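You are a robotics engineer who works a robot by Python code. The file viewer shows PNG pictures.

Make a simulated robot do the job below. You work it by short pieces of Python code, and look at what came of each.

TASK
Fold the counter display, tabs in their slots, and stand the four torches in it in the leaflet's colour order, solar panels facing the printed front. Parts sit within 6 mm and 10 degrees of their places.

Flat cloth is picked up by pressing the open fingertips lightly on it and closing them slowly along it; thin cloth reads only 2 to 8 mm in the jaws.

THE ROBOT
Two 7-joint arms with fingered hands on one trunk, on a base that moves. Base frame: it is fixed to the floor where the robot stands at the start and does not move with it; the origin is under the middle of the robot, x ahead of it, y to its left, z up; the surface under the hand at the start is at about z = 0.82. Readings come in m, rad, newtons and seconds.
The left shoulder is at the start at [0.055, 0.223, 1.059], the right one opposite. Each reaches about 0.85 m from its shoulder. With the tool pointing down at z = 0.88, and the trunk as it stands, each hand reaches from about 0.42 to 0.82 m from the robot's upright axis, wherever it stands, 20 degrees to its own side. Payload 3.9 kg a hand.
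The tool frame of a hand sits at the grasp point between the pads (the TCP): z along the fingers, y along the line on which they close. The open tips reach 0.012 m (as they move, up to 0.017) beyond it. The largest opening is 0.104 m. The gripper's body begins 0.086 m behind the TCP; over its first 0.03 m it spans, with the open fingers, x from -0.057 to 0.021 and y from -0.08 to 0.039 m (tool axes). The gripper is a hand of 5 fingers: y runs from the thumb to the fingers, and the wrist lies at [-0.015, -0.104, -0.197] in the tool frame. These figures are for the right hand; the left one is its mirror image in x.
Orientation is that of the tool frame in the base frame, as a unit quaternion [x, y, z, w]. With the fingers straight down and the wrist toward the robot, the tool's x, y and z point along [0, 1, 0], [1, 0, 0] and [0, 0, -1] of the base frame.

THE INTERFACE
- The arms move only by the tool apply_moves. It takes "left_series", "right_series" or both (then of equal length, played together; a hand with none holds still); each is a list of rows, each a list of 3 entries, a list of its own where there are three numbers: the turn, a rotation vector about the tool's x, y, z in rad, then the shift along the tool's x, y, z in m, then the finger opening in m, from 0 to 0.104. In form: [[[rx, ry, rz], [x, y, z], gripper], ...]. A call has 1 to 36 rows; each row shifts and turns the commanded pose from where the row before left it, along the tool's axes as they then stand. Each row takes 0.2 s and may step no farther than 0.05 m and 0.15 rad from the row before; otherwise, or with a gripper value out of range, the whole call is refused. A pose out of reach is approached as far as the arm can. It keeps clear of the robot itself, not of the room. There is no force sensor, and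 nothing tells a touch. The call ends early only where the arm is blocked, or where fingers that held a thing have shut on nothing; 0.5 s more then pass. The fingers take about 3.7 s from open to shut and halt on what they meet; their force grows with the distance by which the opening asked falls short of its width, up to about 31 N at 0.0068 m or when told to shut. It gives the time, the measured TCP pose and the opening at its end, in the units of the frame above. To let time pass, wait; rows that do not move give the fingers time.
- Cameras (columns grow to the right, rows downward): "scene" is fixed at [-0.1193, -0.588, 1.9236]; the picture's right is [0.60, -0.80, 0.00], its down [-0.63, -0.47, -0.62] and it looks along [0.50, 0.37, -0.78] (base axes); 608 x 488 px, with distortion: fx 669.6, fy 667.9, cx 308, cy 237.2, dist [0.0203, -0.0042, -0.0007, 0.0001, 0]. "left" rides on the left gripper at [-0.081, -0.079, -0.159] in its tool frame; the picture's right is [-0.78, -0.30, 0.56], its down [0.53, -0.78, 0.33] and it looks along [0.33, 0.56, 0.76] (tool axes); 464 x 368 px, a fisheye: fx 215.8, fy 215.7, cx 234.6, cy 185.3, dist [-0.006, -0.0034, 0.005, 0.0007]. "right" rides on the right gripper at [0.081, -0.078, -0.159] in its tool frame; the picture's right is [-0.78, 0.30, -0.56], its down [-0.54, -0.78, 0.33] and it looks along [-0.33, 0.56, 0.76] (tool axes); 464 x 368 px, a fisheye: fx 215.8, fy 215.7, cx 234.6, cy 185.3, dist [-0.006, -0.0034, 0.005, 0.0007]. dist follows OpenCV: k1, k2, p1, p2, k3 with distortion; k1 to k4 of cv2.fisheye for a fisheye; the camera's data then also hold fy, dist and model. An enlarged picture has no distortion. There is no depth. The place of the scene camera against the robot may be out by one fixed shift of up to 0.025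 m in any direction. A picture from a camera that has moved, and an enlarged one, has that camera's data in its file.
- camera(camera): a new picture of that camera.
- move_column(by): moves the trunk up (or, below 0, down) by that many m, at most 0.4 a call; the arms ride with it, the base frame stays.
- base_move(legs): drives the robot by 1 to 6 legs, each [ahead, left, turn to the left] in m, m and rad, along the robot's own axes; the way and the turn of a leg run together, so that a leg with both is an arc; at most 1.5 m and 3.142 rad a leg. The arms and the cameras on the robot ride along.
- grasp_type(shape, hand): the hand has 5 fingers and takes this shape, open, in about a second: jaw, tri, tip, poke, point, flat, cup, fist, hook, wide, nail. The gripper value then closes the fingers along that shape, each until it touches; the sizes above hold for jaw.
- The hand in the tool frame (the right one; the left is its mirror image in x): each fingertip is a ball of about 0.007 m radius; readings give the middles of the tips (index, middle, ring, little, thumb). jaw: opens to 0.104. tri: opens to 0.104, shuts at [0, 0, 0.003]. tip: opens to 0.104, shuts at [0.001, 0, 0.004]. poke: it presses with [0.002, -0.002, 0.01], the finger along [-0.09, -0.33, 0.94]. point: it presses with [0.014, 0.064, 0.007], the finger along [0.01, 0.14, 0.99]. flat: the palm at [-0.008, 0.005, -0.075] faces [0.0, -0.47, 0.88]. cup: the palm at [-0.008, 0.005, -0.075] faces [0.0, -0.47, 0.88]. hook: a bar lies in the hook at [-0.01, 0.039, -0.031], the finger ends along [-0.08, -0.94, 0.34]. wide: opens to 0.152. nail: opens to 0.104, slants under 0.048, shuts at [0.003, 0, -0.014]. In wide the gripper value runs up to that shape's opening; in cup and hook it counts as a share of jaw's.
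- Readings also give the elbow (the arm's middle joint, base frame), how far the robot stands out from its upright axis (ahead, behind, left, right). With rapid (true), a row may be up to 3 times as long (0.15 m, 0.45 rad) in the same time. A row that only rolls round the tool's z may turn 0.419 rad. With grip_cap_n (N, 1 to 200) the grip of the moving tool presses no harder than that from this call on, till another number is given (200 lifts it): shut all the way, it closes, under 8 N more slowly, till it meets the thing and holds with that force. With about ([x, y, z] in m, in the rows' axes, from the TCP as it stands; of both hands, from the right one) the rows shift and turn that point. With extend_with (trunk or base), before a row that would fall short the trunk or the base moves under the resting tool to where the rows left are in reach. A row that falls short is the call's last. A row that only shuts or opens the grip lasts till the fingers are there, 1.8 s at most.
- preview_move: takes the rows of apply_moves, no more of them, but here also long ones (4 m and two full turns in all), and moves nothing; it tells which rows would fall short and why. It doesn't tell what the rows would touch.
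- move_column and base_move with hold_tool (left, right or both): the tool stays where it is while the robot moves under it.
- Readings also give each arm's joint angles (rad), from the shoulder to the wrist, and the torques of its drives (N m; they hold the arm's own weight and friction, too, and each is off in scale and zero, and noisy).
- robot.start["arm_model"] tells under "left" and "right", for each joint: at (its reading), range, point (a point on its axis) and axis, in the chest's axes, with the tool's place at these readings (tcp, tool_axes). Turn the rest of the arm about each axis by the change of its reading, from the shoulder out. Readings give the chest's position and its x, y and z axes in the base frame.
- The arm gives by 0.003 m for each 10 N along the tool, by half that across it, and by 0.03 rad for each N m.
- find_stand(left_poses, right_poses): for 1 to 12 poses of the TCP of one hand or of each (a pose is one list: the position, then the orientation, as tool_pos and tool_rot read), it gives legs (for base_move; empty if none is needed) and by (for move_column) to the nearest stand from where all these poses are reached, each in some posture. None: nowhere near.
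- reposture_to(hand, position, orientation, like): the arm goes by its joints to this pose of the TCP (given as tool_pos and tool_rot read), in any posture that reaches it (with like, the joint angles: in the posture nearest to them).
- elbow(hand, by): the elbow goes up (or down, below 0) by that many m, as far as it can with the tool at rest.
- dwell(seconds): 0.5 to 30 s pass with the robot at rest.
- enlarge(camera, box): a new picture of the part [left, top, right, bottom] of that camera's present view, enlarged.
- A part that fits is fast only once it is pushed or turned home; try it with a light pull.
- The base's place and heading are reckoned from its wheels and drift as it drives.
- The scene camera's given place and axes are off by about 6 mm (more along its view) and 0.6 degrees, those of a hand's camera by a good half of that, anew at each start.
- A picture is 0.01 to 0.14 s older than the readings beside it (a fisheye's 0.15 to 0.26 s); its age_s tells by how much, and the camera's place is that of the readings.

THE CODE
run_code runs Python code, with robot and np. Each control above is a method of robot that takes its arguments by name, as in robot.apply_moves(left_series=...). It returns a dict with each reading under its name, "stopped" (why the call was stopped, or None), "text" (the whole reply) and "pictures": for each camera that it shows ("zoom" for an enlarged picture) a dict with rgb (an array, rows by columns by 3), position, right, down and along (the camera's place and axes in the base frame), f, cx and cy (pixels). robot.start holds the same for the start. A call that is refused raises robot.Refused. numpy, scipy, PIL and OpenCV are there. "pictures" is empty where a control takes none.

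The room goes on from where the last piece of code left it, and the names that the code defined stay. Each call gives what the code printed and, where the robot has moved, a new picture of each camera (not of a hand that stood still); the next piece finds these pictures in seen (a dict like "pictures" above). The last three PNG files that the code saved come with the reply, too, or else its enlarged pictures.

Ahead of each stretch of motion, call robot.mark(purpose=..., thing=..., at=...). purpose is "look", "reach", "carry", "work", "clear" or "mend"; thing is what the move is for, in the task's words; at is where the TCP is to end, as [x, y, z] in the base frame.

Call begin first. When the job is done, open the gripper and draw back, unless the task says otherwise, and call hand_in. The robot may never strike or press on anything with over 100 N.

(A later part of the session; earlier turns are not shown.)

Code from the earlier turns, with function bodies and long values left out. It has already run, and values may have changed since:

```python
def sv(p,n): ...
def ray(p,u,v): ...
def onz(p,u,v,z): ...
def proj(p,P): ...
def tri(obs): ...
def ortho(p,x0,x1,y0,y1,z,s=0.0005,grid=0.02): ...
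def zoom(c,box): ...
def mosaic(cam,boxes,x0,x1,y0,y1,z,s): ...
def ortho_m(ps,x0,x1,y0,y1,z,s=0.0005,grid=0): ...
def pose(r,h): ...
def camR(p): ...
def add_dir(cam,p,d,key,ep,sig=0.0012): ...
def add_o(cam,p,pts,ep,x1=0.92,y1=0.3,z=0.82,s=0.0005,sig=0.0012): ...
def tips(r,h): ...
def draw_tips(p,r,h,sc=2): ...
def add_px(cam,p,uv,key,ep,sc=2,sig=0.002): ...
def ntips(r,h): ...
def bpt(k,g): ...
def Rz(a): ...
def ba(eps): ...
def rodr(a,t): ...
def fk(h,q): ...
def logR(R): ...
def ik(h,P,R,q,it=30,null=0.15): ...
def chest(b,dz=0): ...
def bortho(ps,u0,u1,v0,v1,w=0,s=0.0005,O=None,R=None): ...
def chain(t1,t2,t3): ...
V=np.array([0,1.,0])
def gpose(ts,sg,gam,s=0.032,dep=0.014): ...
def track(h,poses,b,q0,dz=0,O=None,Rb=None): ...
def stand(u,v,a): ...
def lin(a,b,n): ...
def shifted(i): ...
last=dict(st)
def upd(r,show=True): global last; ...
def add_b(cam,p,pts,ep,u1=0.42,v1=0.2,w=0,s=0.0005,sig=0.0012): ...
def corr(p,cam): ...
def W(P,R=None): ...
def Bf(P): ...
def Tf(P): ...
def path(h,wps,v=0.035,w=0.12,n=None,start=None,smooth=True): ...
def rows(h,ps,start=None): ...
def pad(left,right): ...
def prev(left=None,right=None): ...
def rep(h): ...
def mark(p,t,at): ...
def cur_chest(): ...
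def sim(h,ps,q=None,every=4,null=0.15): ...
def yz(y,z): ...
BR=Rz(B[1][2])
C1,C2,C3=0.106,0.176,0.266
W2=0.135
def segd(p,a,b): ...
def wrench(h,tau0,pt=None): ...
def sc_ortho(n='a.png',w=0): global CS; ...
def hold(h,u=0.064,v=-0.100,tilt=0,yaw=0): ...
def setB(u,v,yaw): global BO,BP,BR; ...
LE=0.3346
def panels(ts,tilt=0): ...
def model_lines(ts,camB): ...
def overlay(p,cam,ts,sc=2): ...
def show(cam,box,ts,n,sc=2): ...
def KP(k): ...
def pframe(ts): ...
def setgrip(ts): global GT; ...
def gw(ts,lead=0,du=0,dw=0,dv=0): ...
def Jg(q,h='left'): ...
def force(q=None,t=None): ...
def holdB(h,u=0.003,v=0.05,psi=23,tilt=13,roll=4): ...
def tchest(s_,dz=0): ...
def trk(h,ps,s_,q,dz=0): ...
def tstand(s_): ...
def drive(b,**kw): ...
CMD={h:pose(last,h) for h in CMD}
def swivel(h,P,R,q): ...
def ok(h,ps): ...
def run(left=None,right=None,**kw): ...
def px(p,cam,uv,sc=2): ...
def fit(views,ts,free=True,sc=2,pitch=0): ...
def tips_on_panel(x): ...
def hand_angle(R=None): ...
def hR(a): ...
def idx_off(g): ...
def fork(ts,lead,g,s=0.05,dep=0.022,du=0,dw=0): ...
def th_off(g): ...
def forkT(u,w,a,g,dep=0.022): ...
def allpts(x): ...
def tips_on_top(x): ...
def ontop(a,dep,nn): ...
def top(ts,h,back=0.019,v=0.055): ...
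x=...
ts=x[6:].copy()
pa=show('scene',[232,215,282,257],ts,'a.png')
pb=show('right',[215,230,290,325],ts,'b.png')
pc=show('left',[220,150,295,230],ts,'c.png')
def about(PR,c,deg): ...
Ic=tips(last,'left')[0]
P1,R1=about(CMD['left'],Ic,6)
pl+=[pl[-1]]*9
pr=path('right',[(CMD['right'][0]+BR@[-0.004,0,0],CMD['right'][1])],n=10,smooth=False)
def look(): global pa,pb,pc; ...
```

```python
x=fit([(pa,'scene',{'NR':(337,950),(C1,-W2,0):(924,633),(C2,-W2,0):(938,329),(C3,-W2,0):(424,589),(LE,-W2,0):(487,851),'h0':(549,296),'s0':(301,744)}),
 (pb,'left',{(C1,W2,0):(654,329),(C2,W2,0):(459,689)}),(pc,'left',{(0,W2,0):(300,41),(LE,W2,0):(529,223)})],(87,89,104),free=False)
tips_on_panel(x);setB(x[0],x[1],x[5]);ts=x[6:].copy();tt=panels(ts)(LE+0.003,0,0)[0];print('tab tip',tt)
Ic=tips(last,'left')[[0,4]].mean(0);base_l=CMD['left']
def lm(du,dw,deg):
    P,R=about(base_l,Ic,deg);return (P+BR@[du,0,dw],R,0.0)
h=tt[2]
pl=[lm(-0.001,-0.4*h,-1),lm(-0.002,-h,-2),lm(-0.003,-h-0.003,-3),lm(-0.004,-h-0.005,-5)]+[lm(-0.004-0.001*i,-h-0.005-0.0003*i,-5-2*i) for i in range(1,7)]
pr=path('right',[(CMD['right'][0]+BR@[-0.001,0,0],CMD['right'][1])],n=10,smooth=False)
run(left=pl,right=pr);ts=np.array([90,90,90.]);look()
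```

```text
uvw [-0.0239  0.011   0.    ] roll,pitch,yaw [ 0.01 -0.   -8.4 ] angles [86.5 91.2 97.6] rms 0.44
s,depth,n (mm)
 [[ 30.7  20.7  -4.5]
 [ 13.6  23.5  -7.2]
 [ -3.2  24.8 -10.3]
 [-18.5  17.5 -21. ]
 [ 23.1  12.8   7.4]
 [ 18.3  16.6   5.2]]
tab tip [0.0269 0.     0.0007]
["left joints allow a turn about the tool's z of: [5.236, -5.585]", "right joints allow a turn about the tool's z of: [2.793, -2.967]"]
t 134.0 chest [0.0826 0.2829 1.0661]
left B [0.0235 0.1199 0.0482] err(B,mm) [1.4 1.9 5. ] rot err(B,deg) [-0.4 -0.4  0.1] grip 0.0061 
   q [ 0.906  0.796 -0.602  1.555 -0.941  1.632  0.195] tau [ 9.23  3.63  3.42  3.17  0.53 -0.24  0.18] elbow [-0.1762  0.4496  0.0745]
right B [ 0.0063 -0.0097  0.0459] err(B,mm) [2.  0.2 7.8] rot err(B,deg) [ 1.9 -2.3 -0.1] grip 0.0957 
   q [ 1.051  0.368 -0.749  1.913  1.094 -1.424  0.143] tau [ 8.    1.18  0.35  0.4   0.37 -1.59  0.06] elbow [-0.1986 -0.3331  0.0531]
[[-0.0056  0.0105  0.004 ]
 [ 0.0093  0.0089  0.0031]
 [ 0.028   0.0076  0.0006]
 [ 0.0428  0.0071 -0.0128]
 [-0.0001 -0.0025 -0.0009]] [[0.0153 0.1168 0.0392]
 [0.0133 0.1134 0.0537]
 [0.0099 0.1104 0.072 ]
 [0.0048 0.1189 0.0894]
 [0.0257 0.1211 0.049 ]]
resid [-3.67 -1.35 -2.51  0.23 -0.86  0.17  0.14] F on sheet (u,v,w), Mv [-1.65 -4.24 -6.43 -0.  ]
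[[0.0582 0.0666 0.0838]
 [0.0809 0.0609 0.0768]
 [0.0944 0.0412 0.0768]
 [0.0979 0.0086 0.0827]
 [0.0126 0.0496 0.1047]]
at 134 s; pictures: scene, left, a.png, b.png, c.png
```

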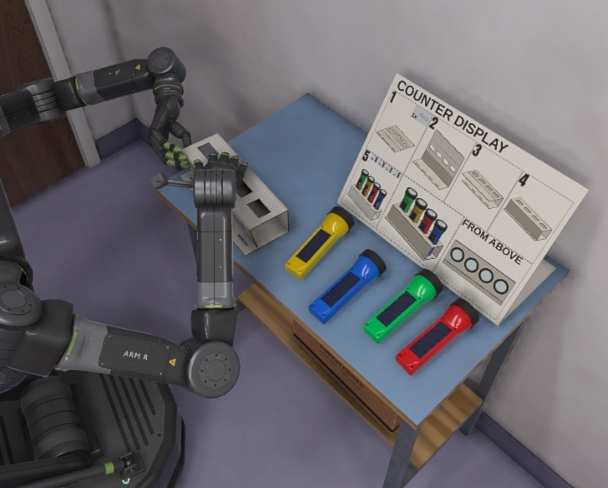

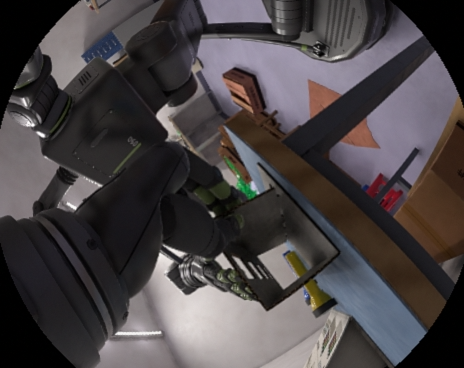

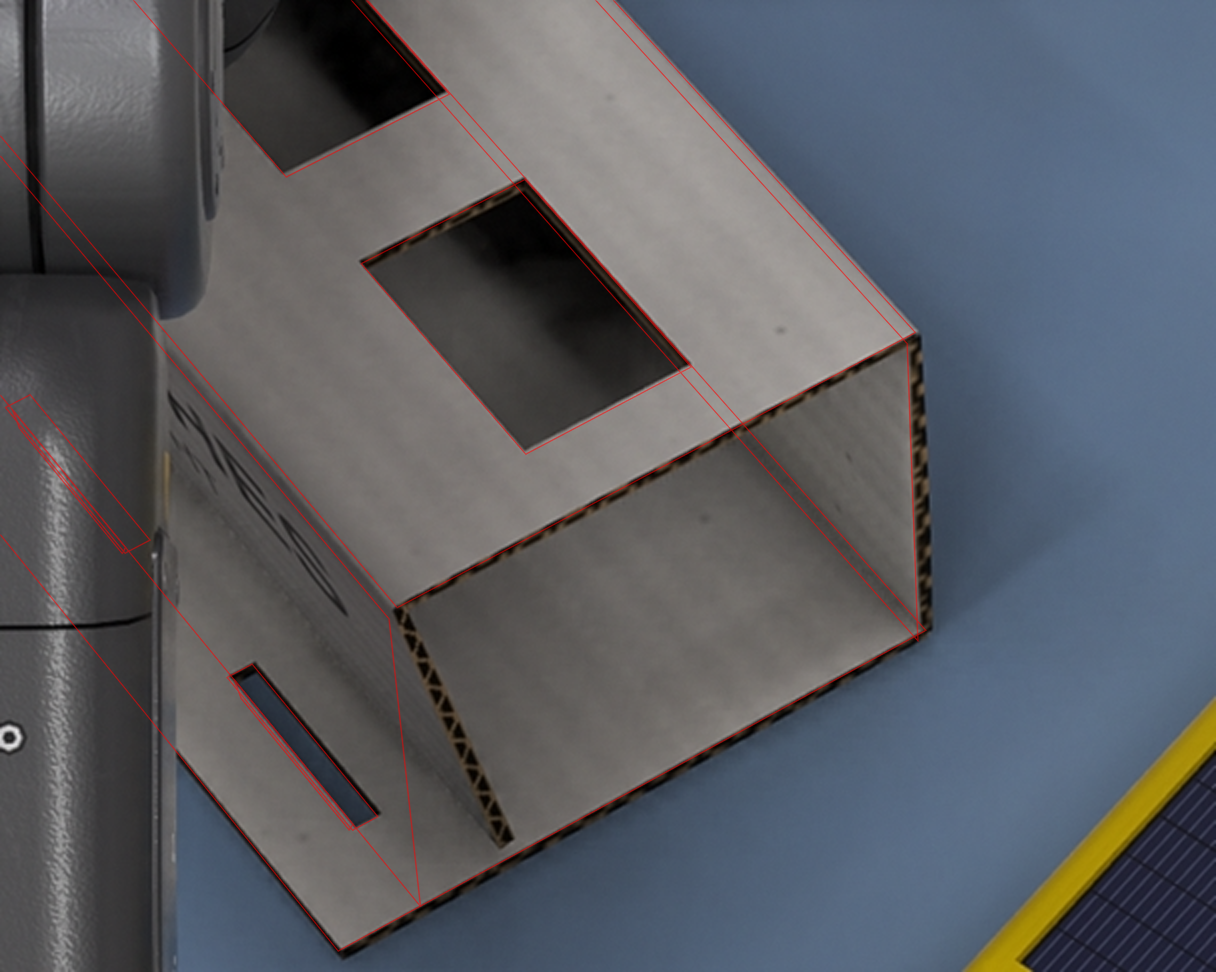

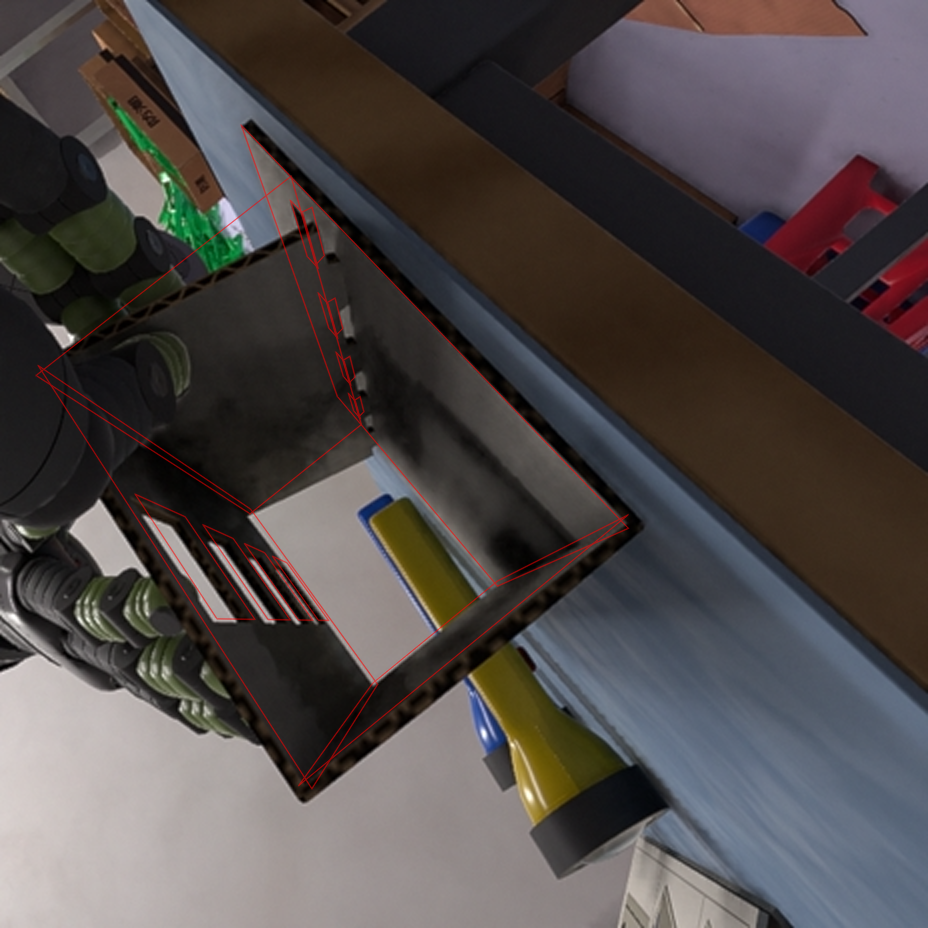

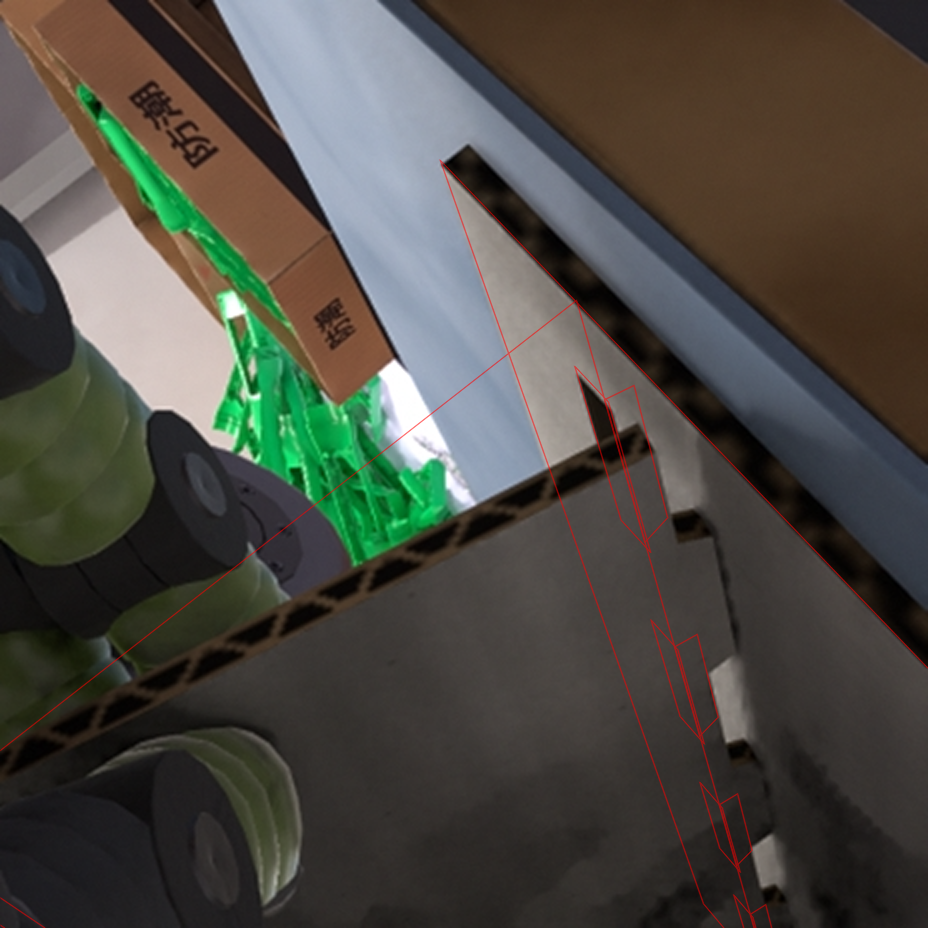

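```python
h0=-h-0.0068
pl=[lm(-0.010,h0+0.0015,-17),lm(-0.010,h0+0.003,-18),lm(-0.0105,h0+0.0035,-20),lm(-0.011,h0+0.0035,-22),lm(-0.0115,h0+0.0035,-24),lm(-0.012,h0+0.0035,-25)]
run(left=pl);look()
```

```text
["left joints allow a turn about the tool's z of: [5.411, -6.283]"]
t 135.8 chest [0.083  0.2827 1.066 ]
left B [0.02   0.1184 0.0484] err(B,mm) [-0.7  0.4  2.9] rot err(B,deg) [-0.1 -0.4 -0.1] grip 0.0071 
   q [ 0.925  0.773 -0.623  1.499 -0.876  1.676  0.286] tau [11.31  4.14  4.5   4.13  1.   -0.75  0.09] elbow [-0.169   0.4434  0.0749]
[[-0.0081  0.0113  0.0042]
 [ 0.0093  0.0089  0.0031]
 [ 0.0279  0.0059  0.    ]
 [ 0.0428  0.0071 -0.0128]
 [-0.0021 -0.0021 -0.0007]] [[0.0101 0.1158 0.038 ]
 [0.0106 0.1119 0.0552]
 [0.0114 0.1095 0.0741]
 [0.0072 0.1172 0.0918]
 [0.0222 0.1198 0.0469]]
resid [-1.89 -0.65 -1.36  1.12 -0.42 -0.4   0.04] F on sheet (u,v,w), Mv [-0.53 -4.95 -3.3   0.01]
[[0.0585 0.0669 0.084 ]
 [0.0826 0.0614 0.0759]
 [0.0946 0.0412 0.077 ]
 [0.0979 0.0086 0.083 ]
 [0.0127 0.0501 0.1047]]
at 136 s; pictures: scene, left, a.png, b.png, c.png
```

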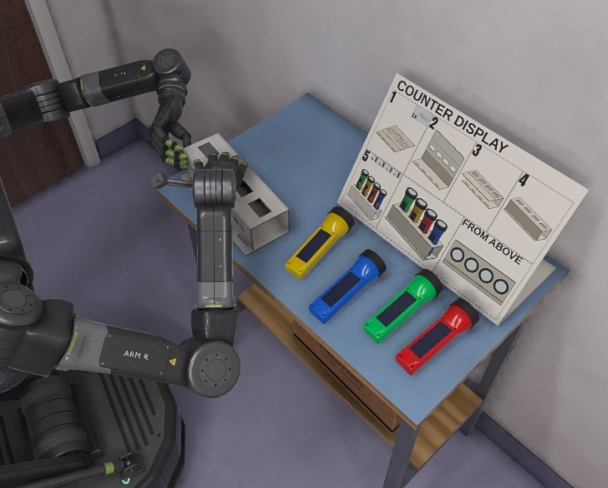

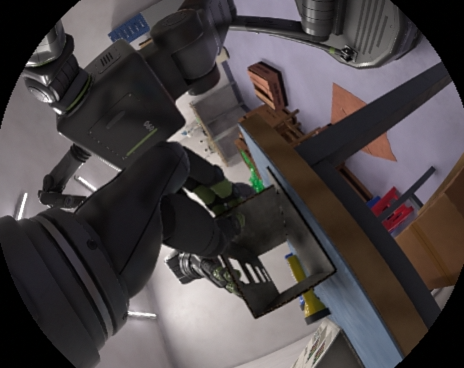

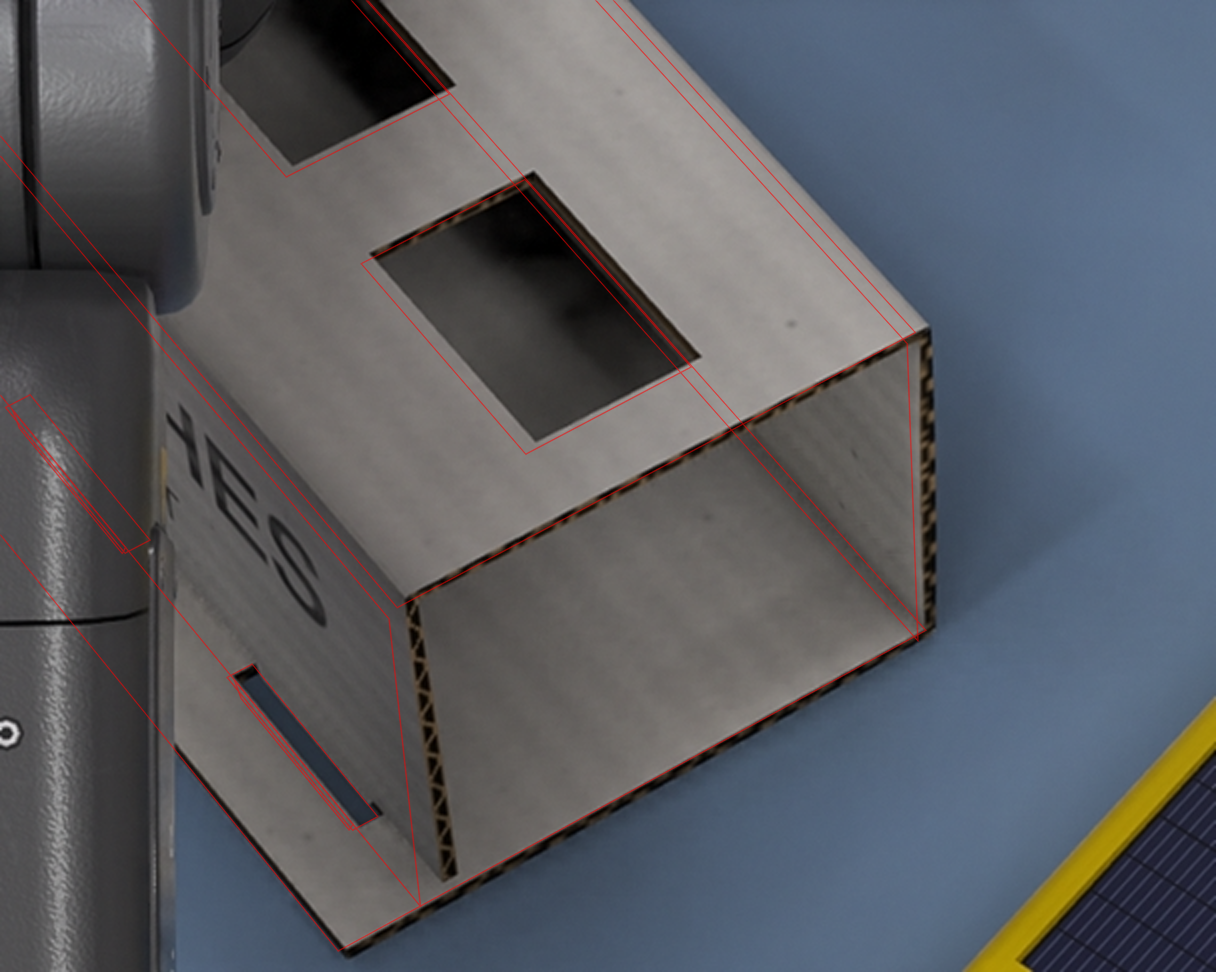

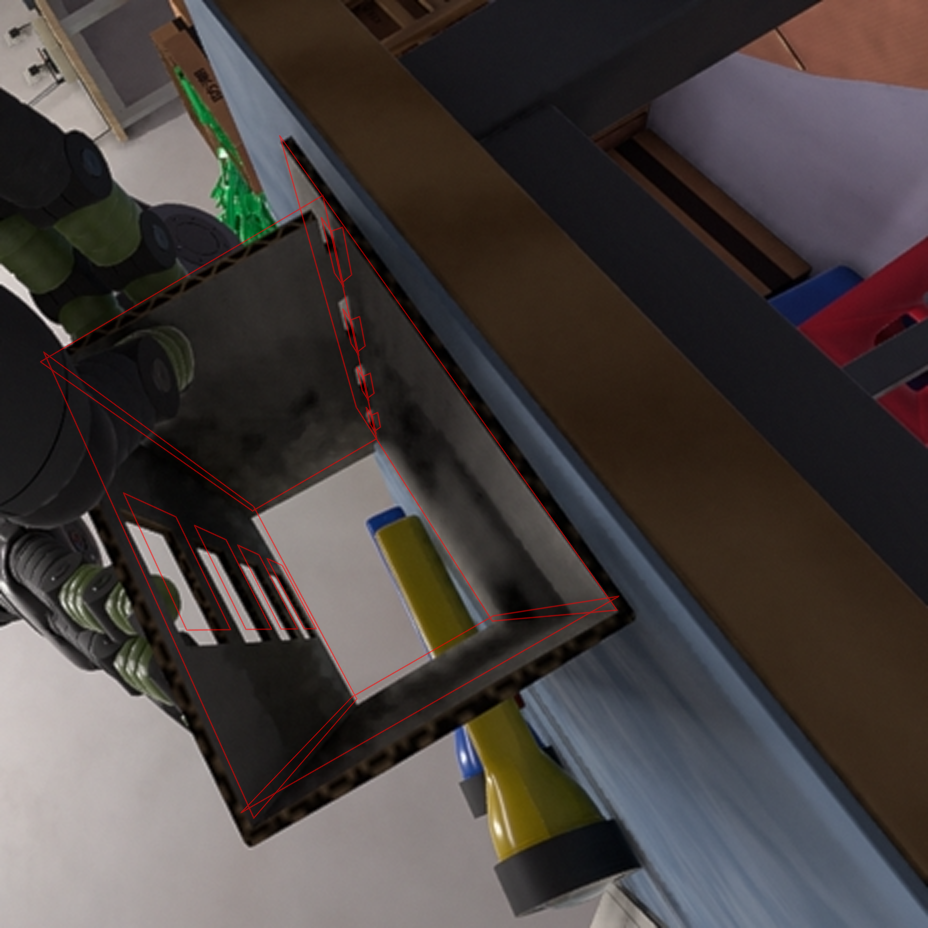

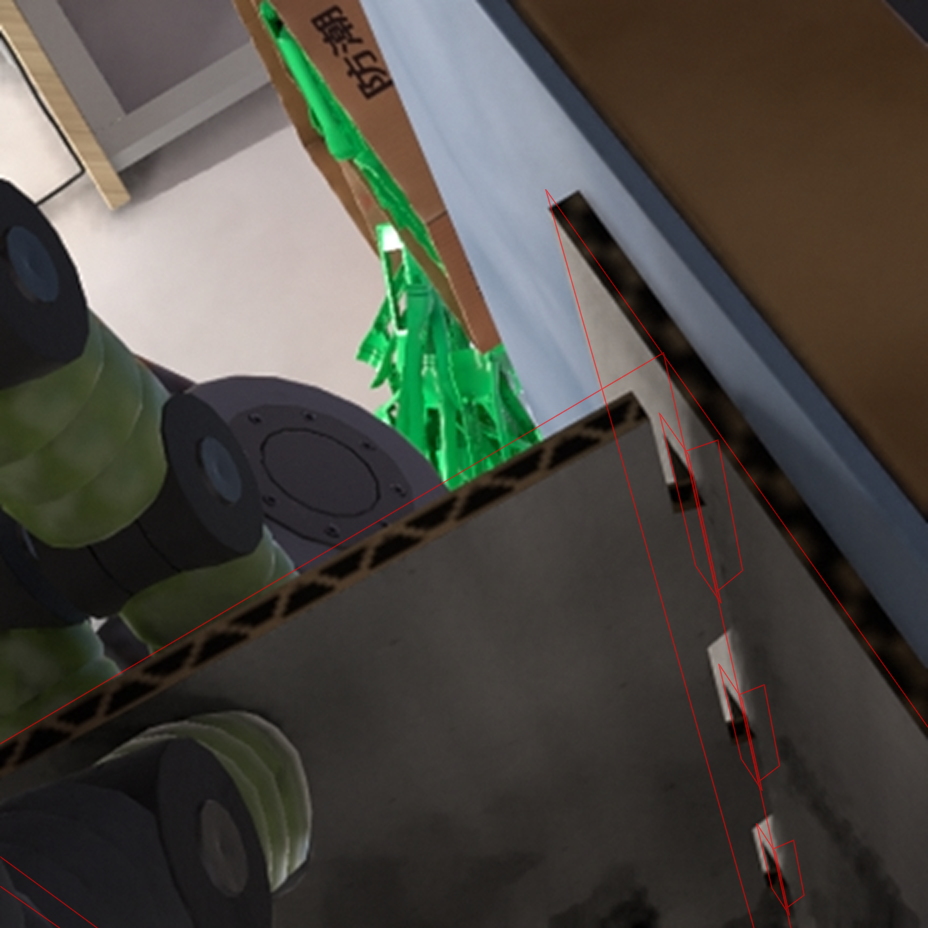

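```python
import inspect
look()
```

```text
[[-0.0081  0.0113  0.0042]
 [ 0.0093  0.0089  0.0031]
 [ 0.0279  0.0059  0.    ]
 [ 0.0428  0.0071 -0.0128]
 [-0.0021 -0.0021 -0.0007]] [[0.0101 0.1158 0.038 ]
 [0.0106 0.1119 0.0552]
 [0.0114 0.1095 0.0741]
 [0.0072 0.1172 0.0918]
 [0.0222 0.1198 0.0469]]
resid [-1.89 -0.65 -1.36  1.12 -0.42 -0.4   0.04] F on sheet (u,v,w), Mv [-0.53 -4.95 -3.3   0.01]
[[0.0585 0.0669 0.084 ]
 [0.0826 0.0614 0.0759]
 [0.0946 0.0412 0.077 ]
 [0.0979 0.0086 0.083 ]
 [0.0127 0.0501 0.1047]]
at 136 s; pictures: a.png, b.png, c.png
```

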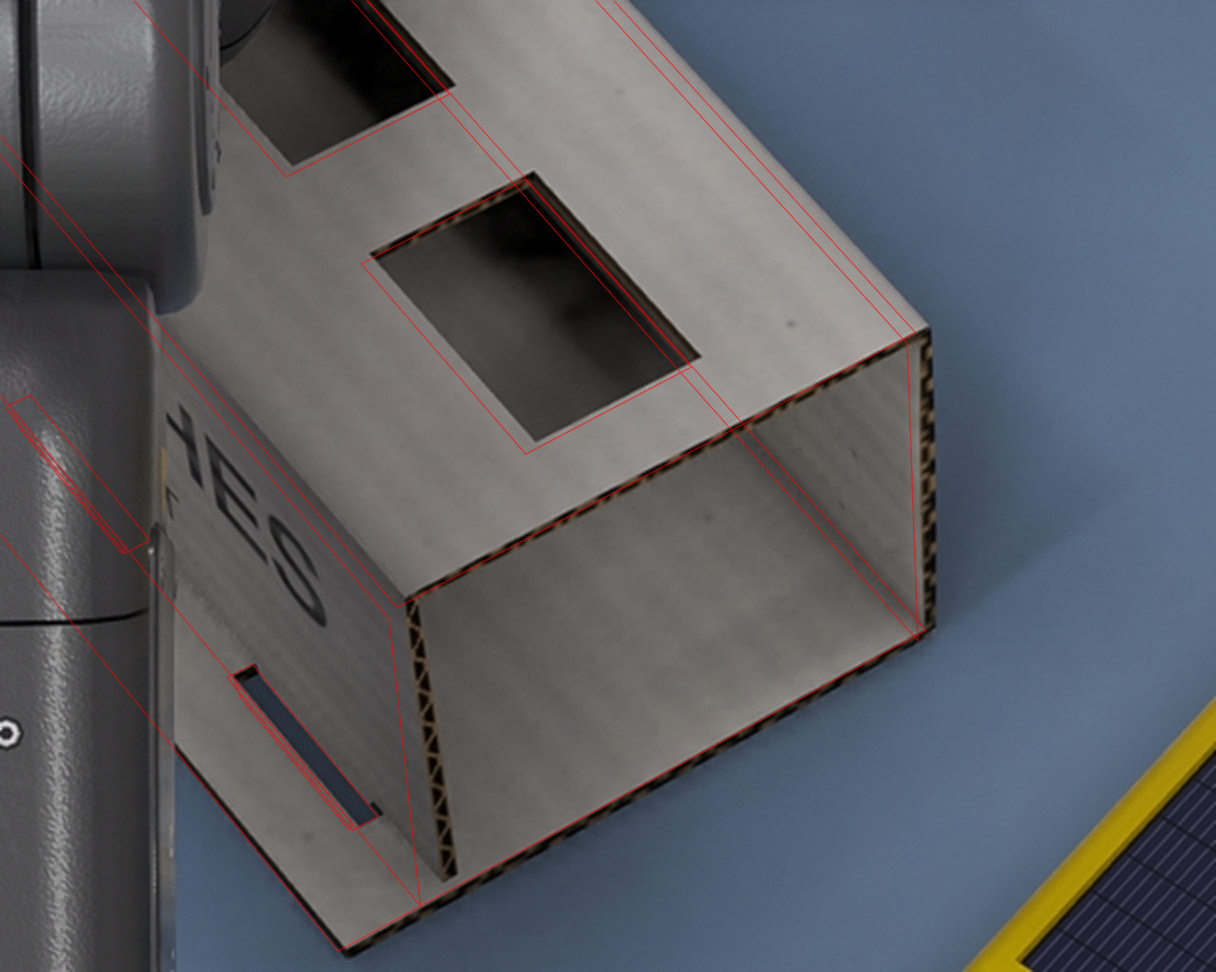

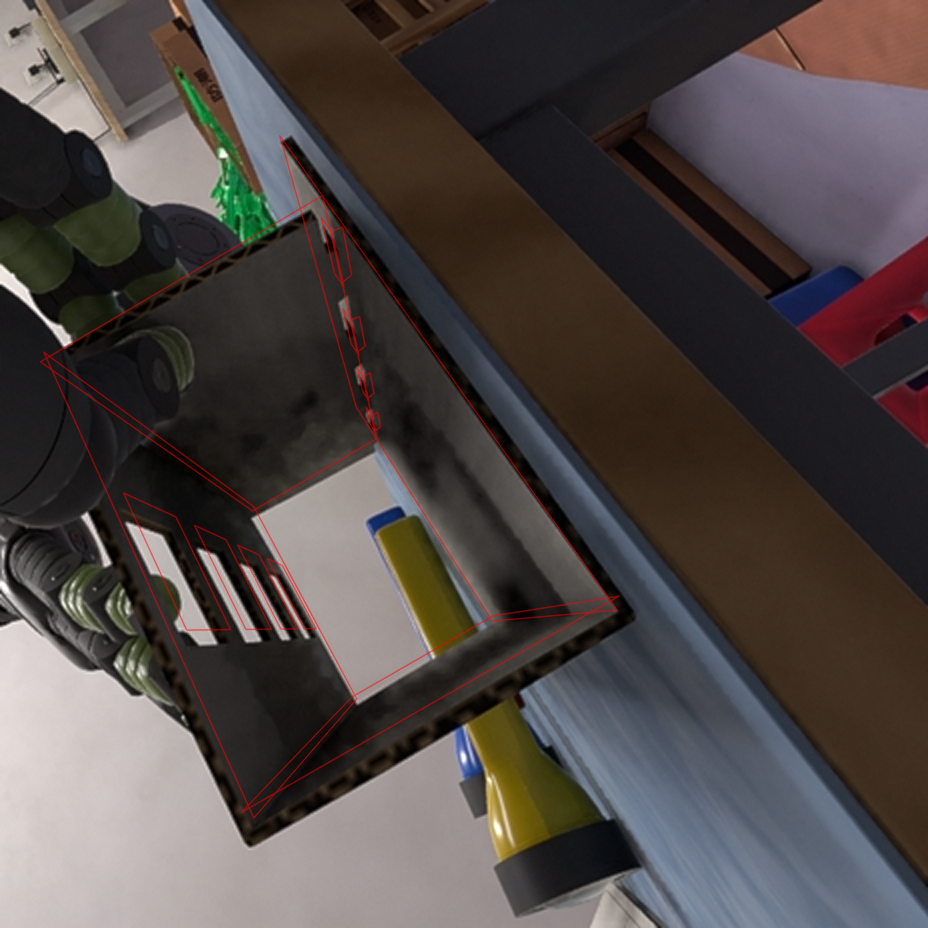

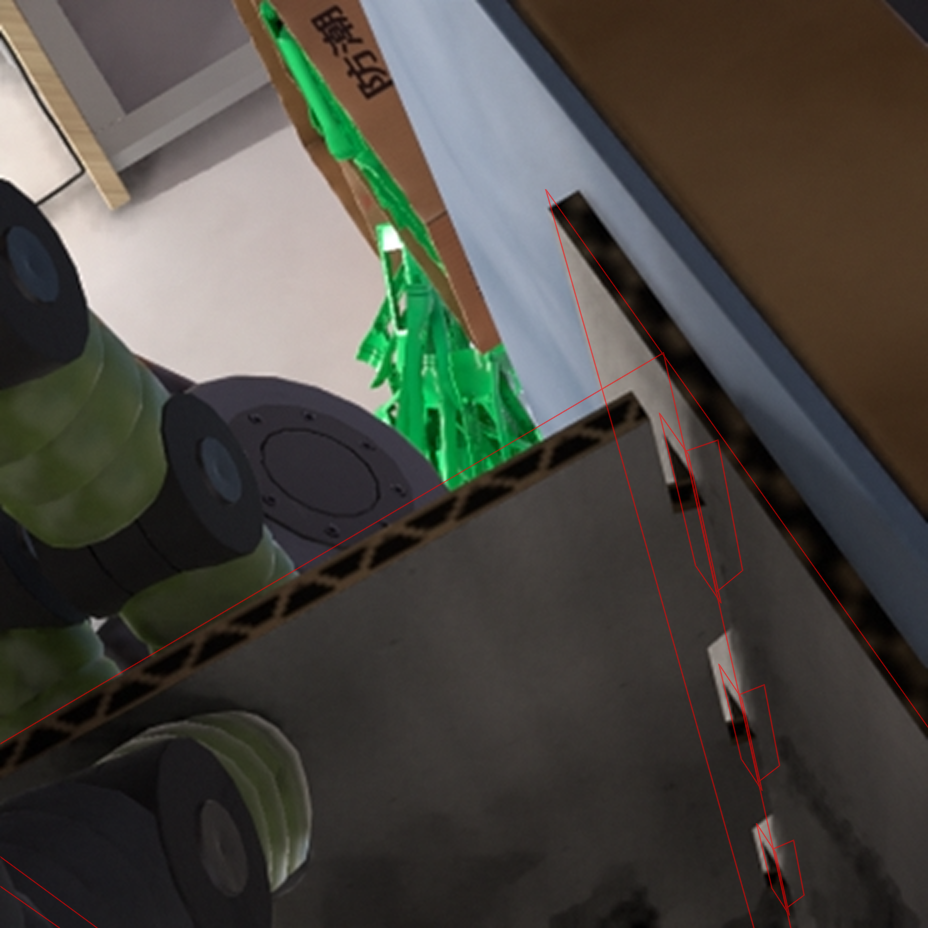

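```python
a=lm(-0.0135,h0+0.0042,-27);b=lm(-0.0148,h0+0.0035,-29)
mark('work','printed front of the counter display',b[0])
print(ok('left',[a,b]))
run(left=[a,b]);look()
```

```text
sim left 0.0 [ 0.95  0.78 -0.7   1.47 -0.82  1.66  0.3 ]
True
["left joints allow a turn about the tool's z of: [5.411, -6.109]"]
t 136.7 chest [0.083  0.2829 1.0656]
left B [0.0175 0.1184 0.0467] err(B,mm) [-0.7  0.4  1.8] rot err(B,deg) [ 0.3 -0.4 -0.1] grip 0.0059 
   q [ 0.927  0.766 -0.635  1.48  -0.848  1.688  0.332] tau [11.81  5.1   5.32  3.92  1.44 -0.47  0.07] elbow [-0.1686  0.4391  0.0736]
[[-0.0048  0.0098  0.004 ]
 [ 0.0118  0.0091  0.0036]
 [ 0.0269  0.0076  0.0008]
 [ 0.0428  0.0071 -0.0128]
 [-0.0021 -0.0021 -0.0007]] [[0.0083 0.1152 0.0403]
 [0.0084 0.1106 0.0563]
 [0.0091 0.1087 0.0716]
 [0.0077 0.1168 0.0909]
 [0.0195 0.1198 0.0451]]
resid [-1.46  0.36 -0.52  0.88  0.01 -0.15  0.02] F on sheet (u,v,w), Mv [-0.71 -2.11 -0.81  0.04]
[[0.0581 0.0672 0.0815]
 [0.0827 0.0621 0.074 ]
 [0.0946 0.0398 0.0761]
 [0.0975 0.0089 0.0802]
 [0.0125 0.0504 0.1027]]
at 137 s; pictures: scene, left, a.png, b.png, c.png
```

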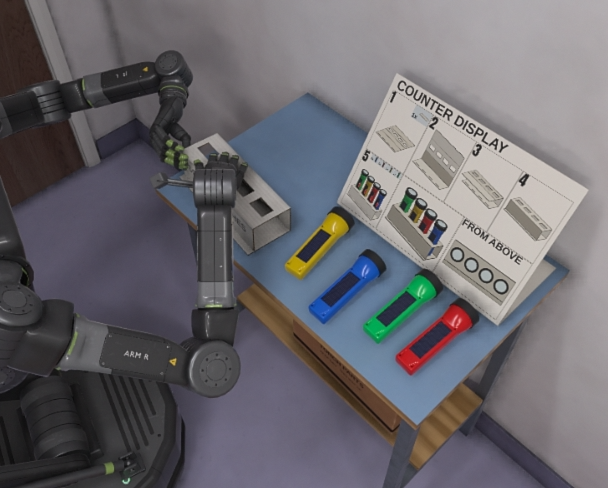

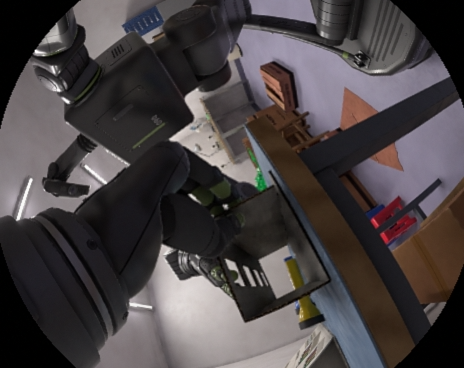

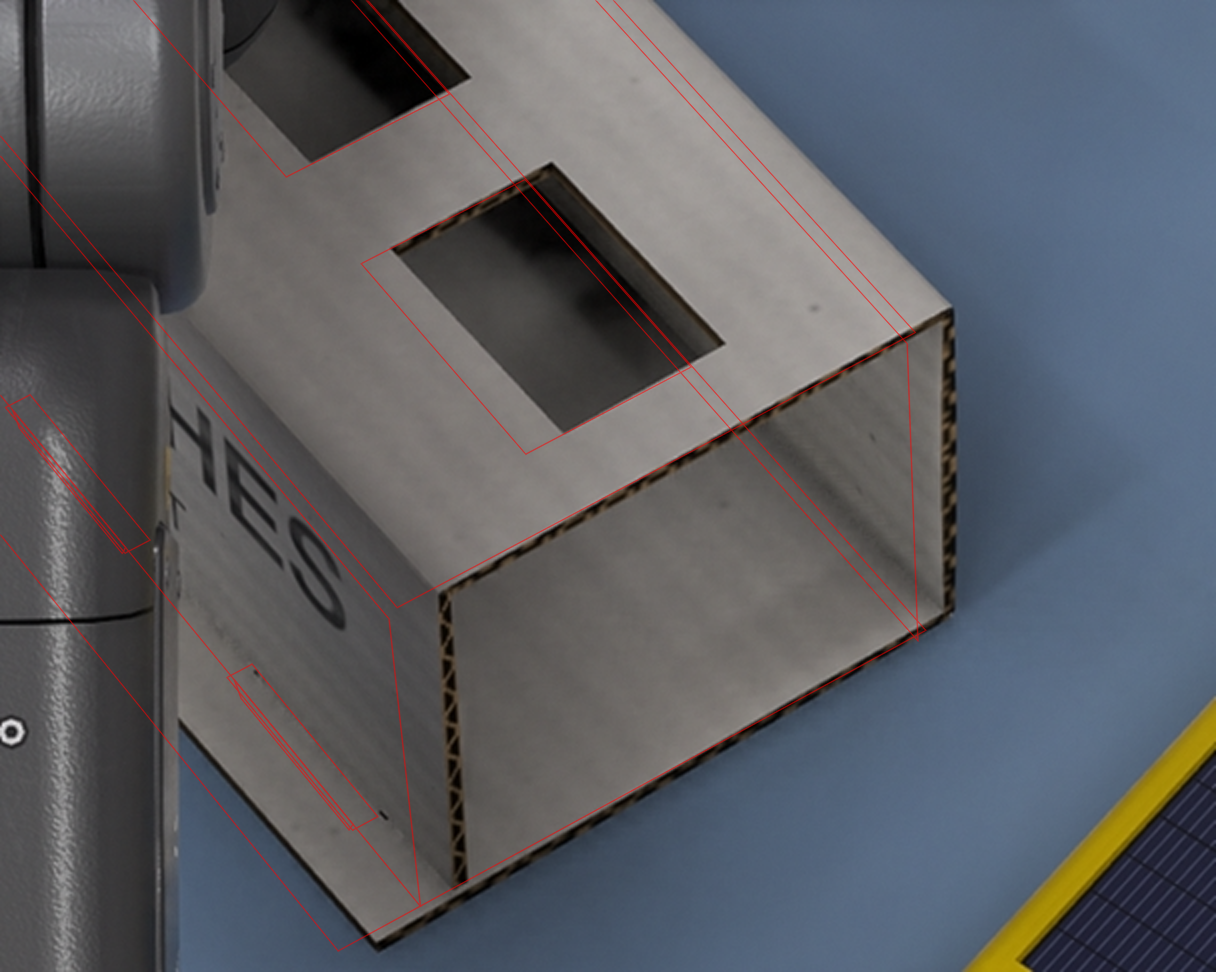

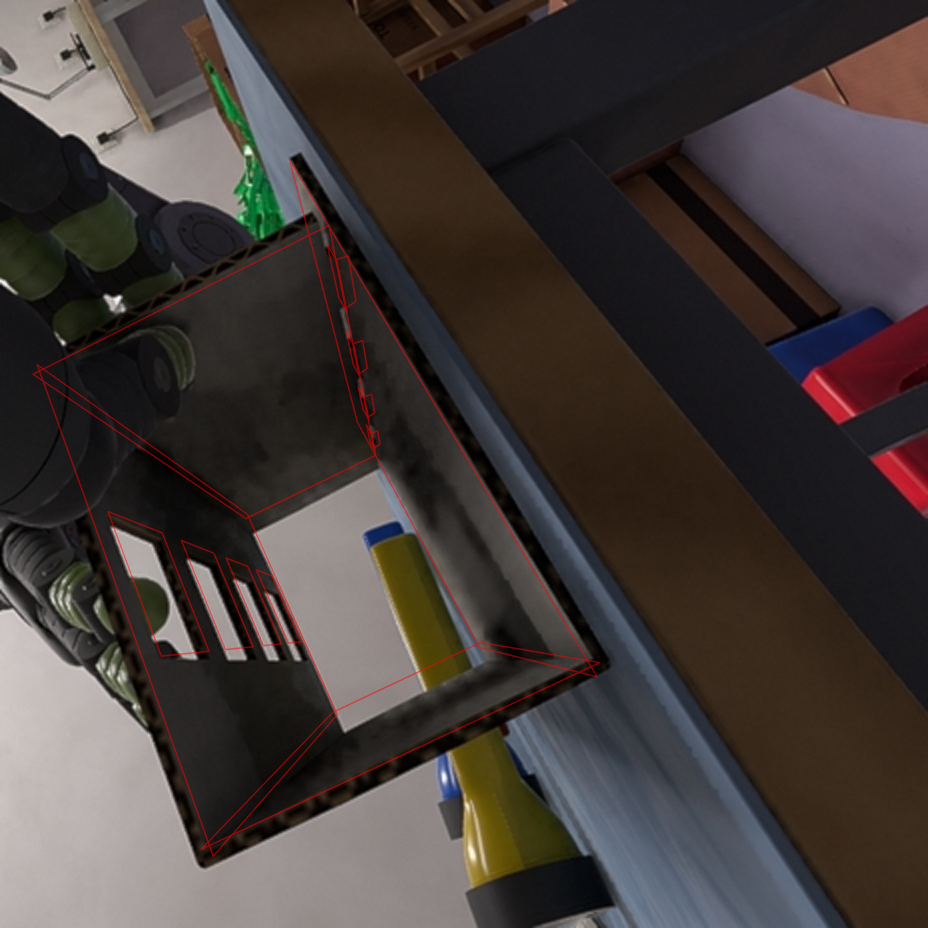

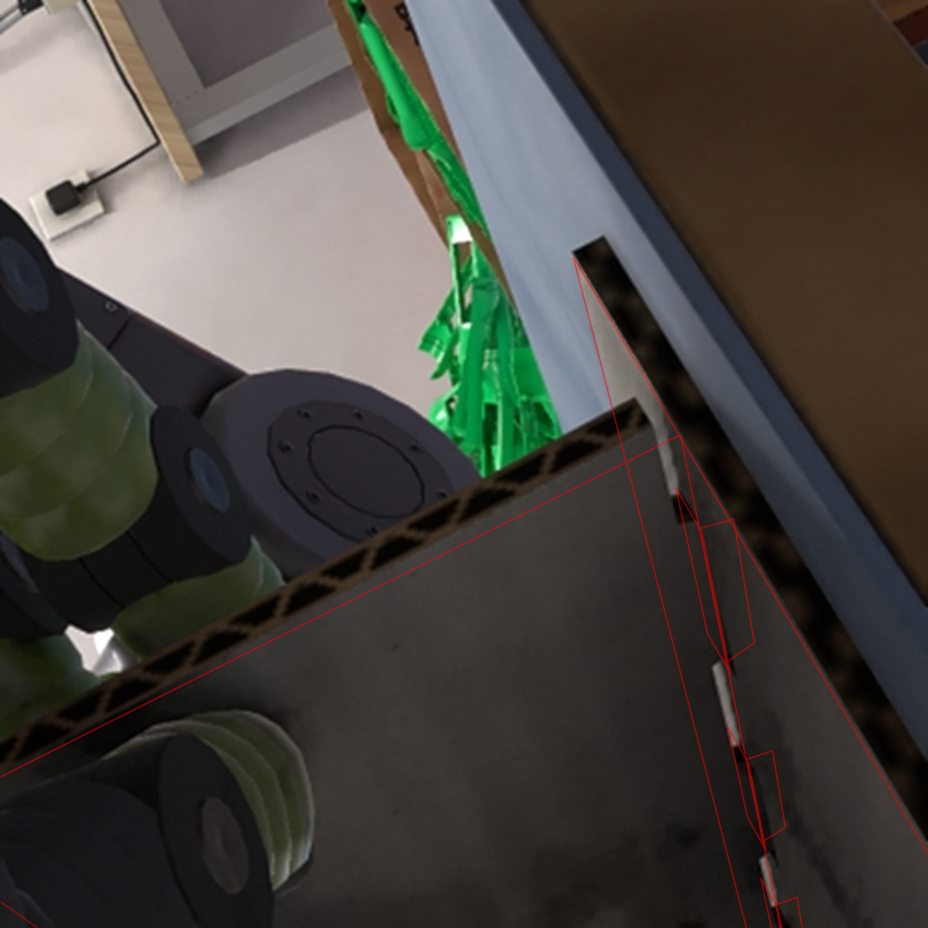

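```python
a=lm(-0.0148,h0+0.001,-29);b=lm(-0.0148,h0-0.003,-29)
mark('work','tabs of the counter display into their slots',b[0])
print(ok('left',[a,b]))
run(left=[a,b,b]);look()
```

```text
sim left 0.0 [ 0.94  0.78 -0.7   1.46 -0.82  1.66  0.29]
True
["left joints allow a turn about the tool's z of: [5.411, -6.109]"]
t 137.9 chest [0.0821 0.2838 1.0649]
left B [0.0169 0.1174 0.0439] err(B,mm) [-1.3 -0.6  5.5] rot err(B,deg) [-0.4 -0.4 -0. ] grip 0.0059 
   q [ 0.918  0.763 -0.634  1.471 -0.845  1.688  0.318] tau [ 8.6   5.53  2.5   1.95 -0.64 -0.2   0.43] elbow [-0.1715  0.4401  0.0698]
[[-0.0048  0.0098  0.004 ]
 [ 0.0118  0.0091  0.0036]
 [ 0.0266  0.0079  0.0006]
 [ 0.0428  0.0071 -0.0128]
 [-0.0007 -0.0013 -0.0009]] [[0.0077 0.1142 0.0376]
 [0.0079 0.1098 0.0536]
 [0.0083 0.1084 0.0687]
 [0.0072 0.1165 0.0881]
 [0.0181 0.1186 0.0436]]
resid [-4.66  0.75 -3.33 -1.14 -2.07  0.11  0.38] F on sheet (u,v,w), Mv [  0.79  -1.81 -10.49   0.12]
[[0.0575 0.0675 0.0822]
 [0.081  0.0632 0.0743]
 [0.0928 0.0405 0.0741]
 [0.0971 0.0094 0.081 ]
 [0.0119 0.0506 0.1032]]
at 138 s; pictures: scene, a.png, b.png, c.png
```

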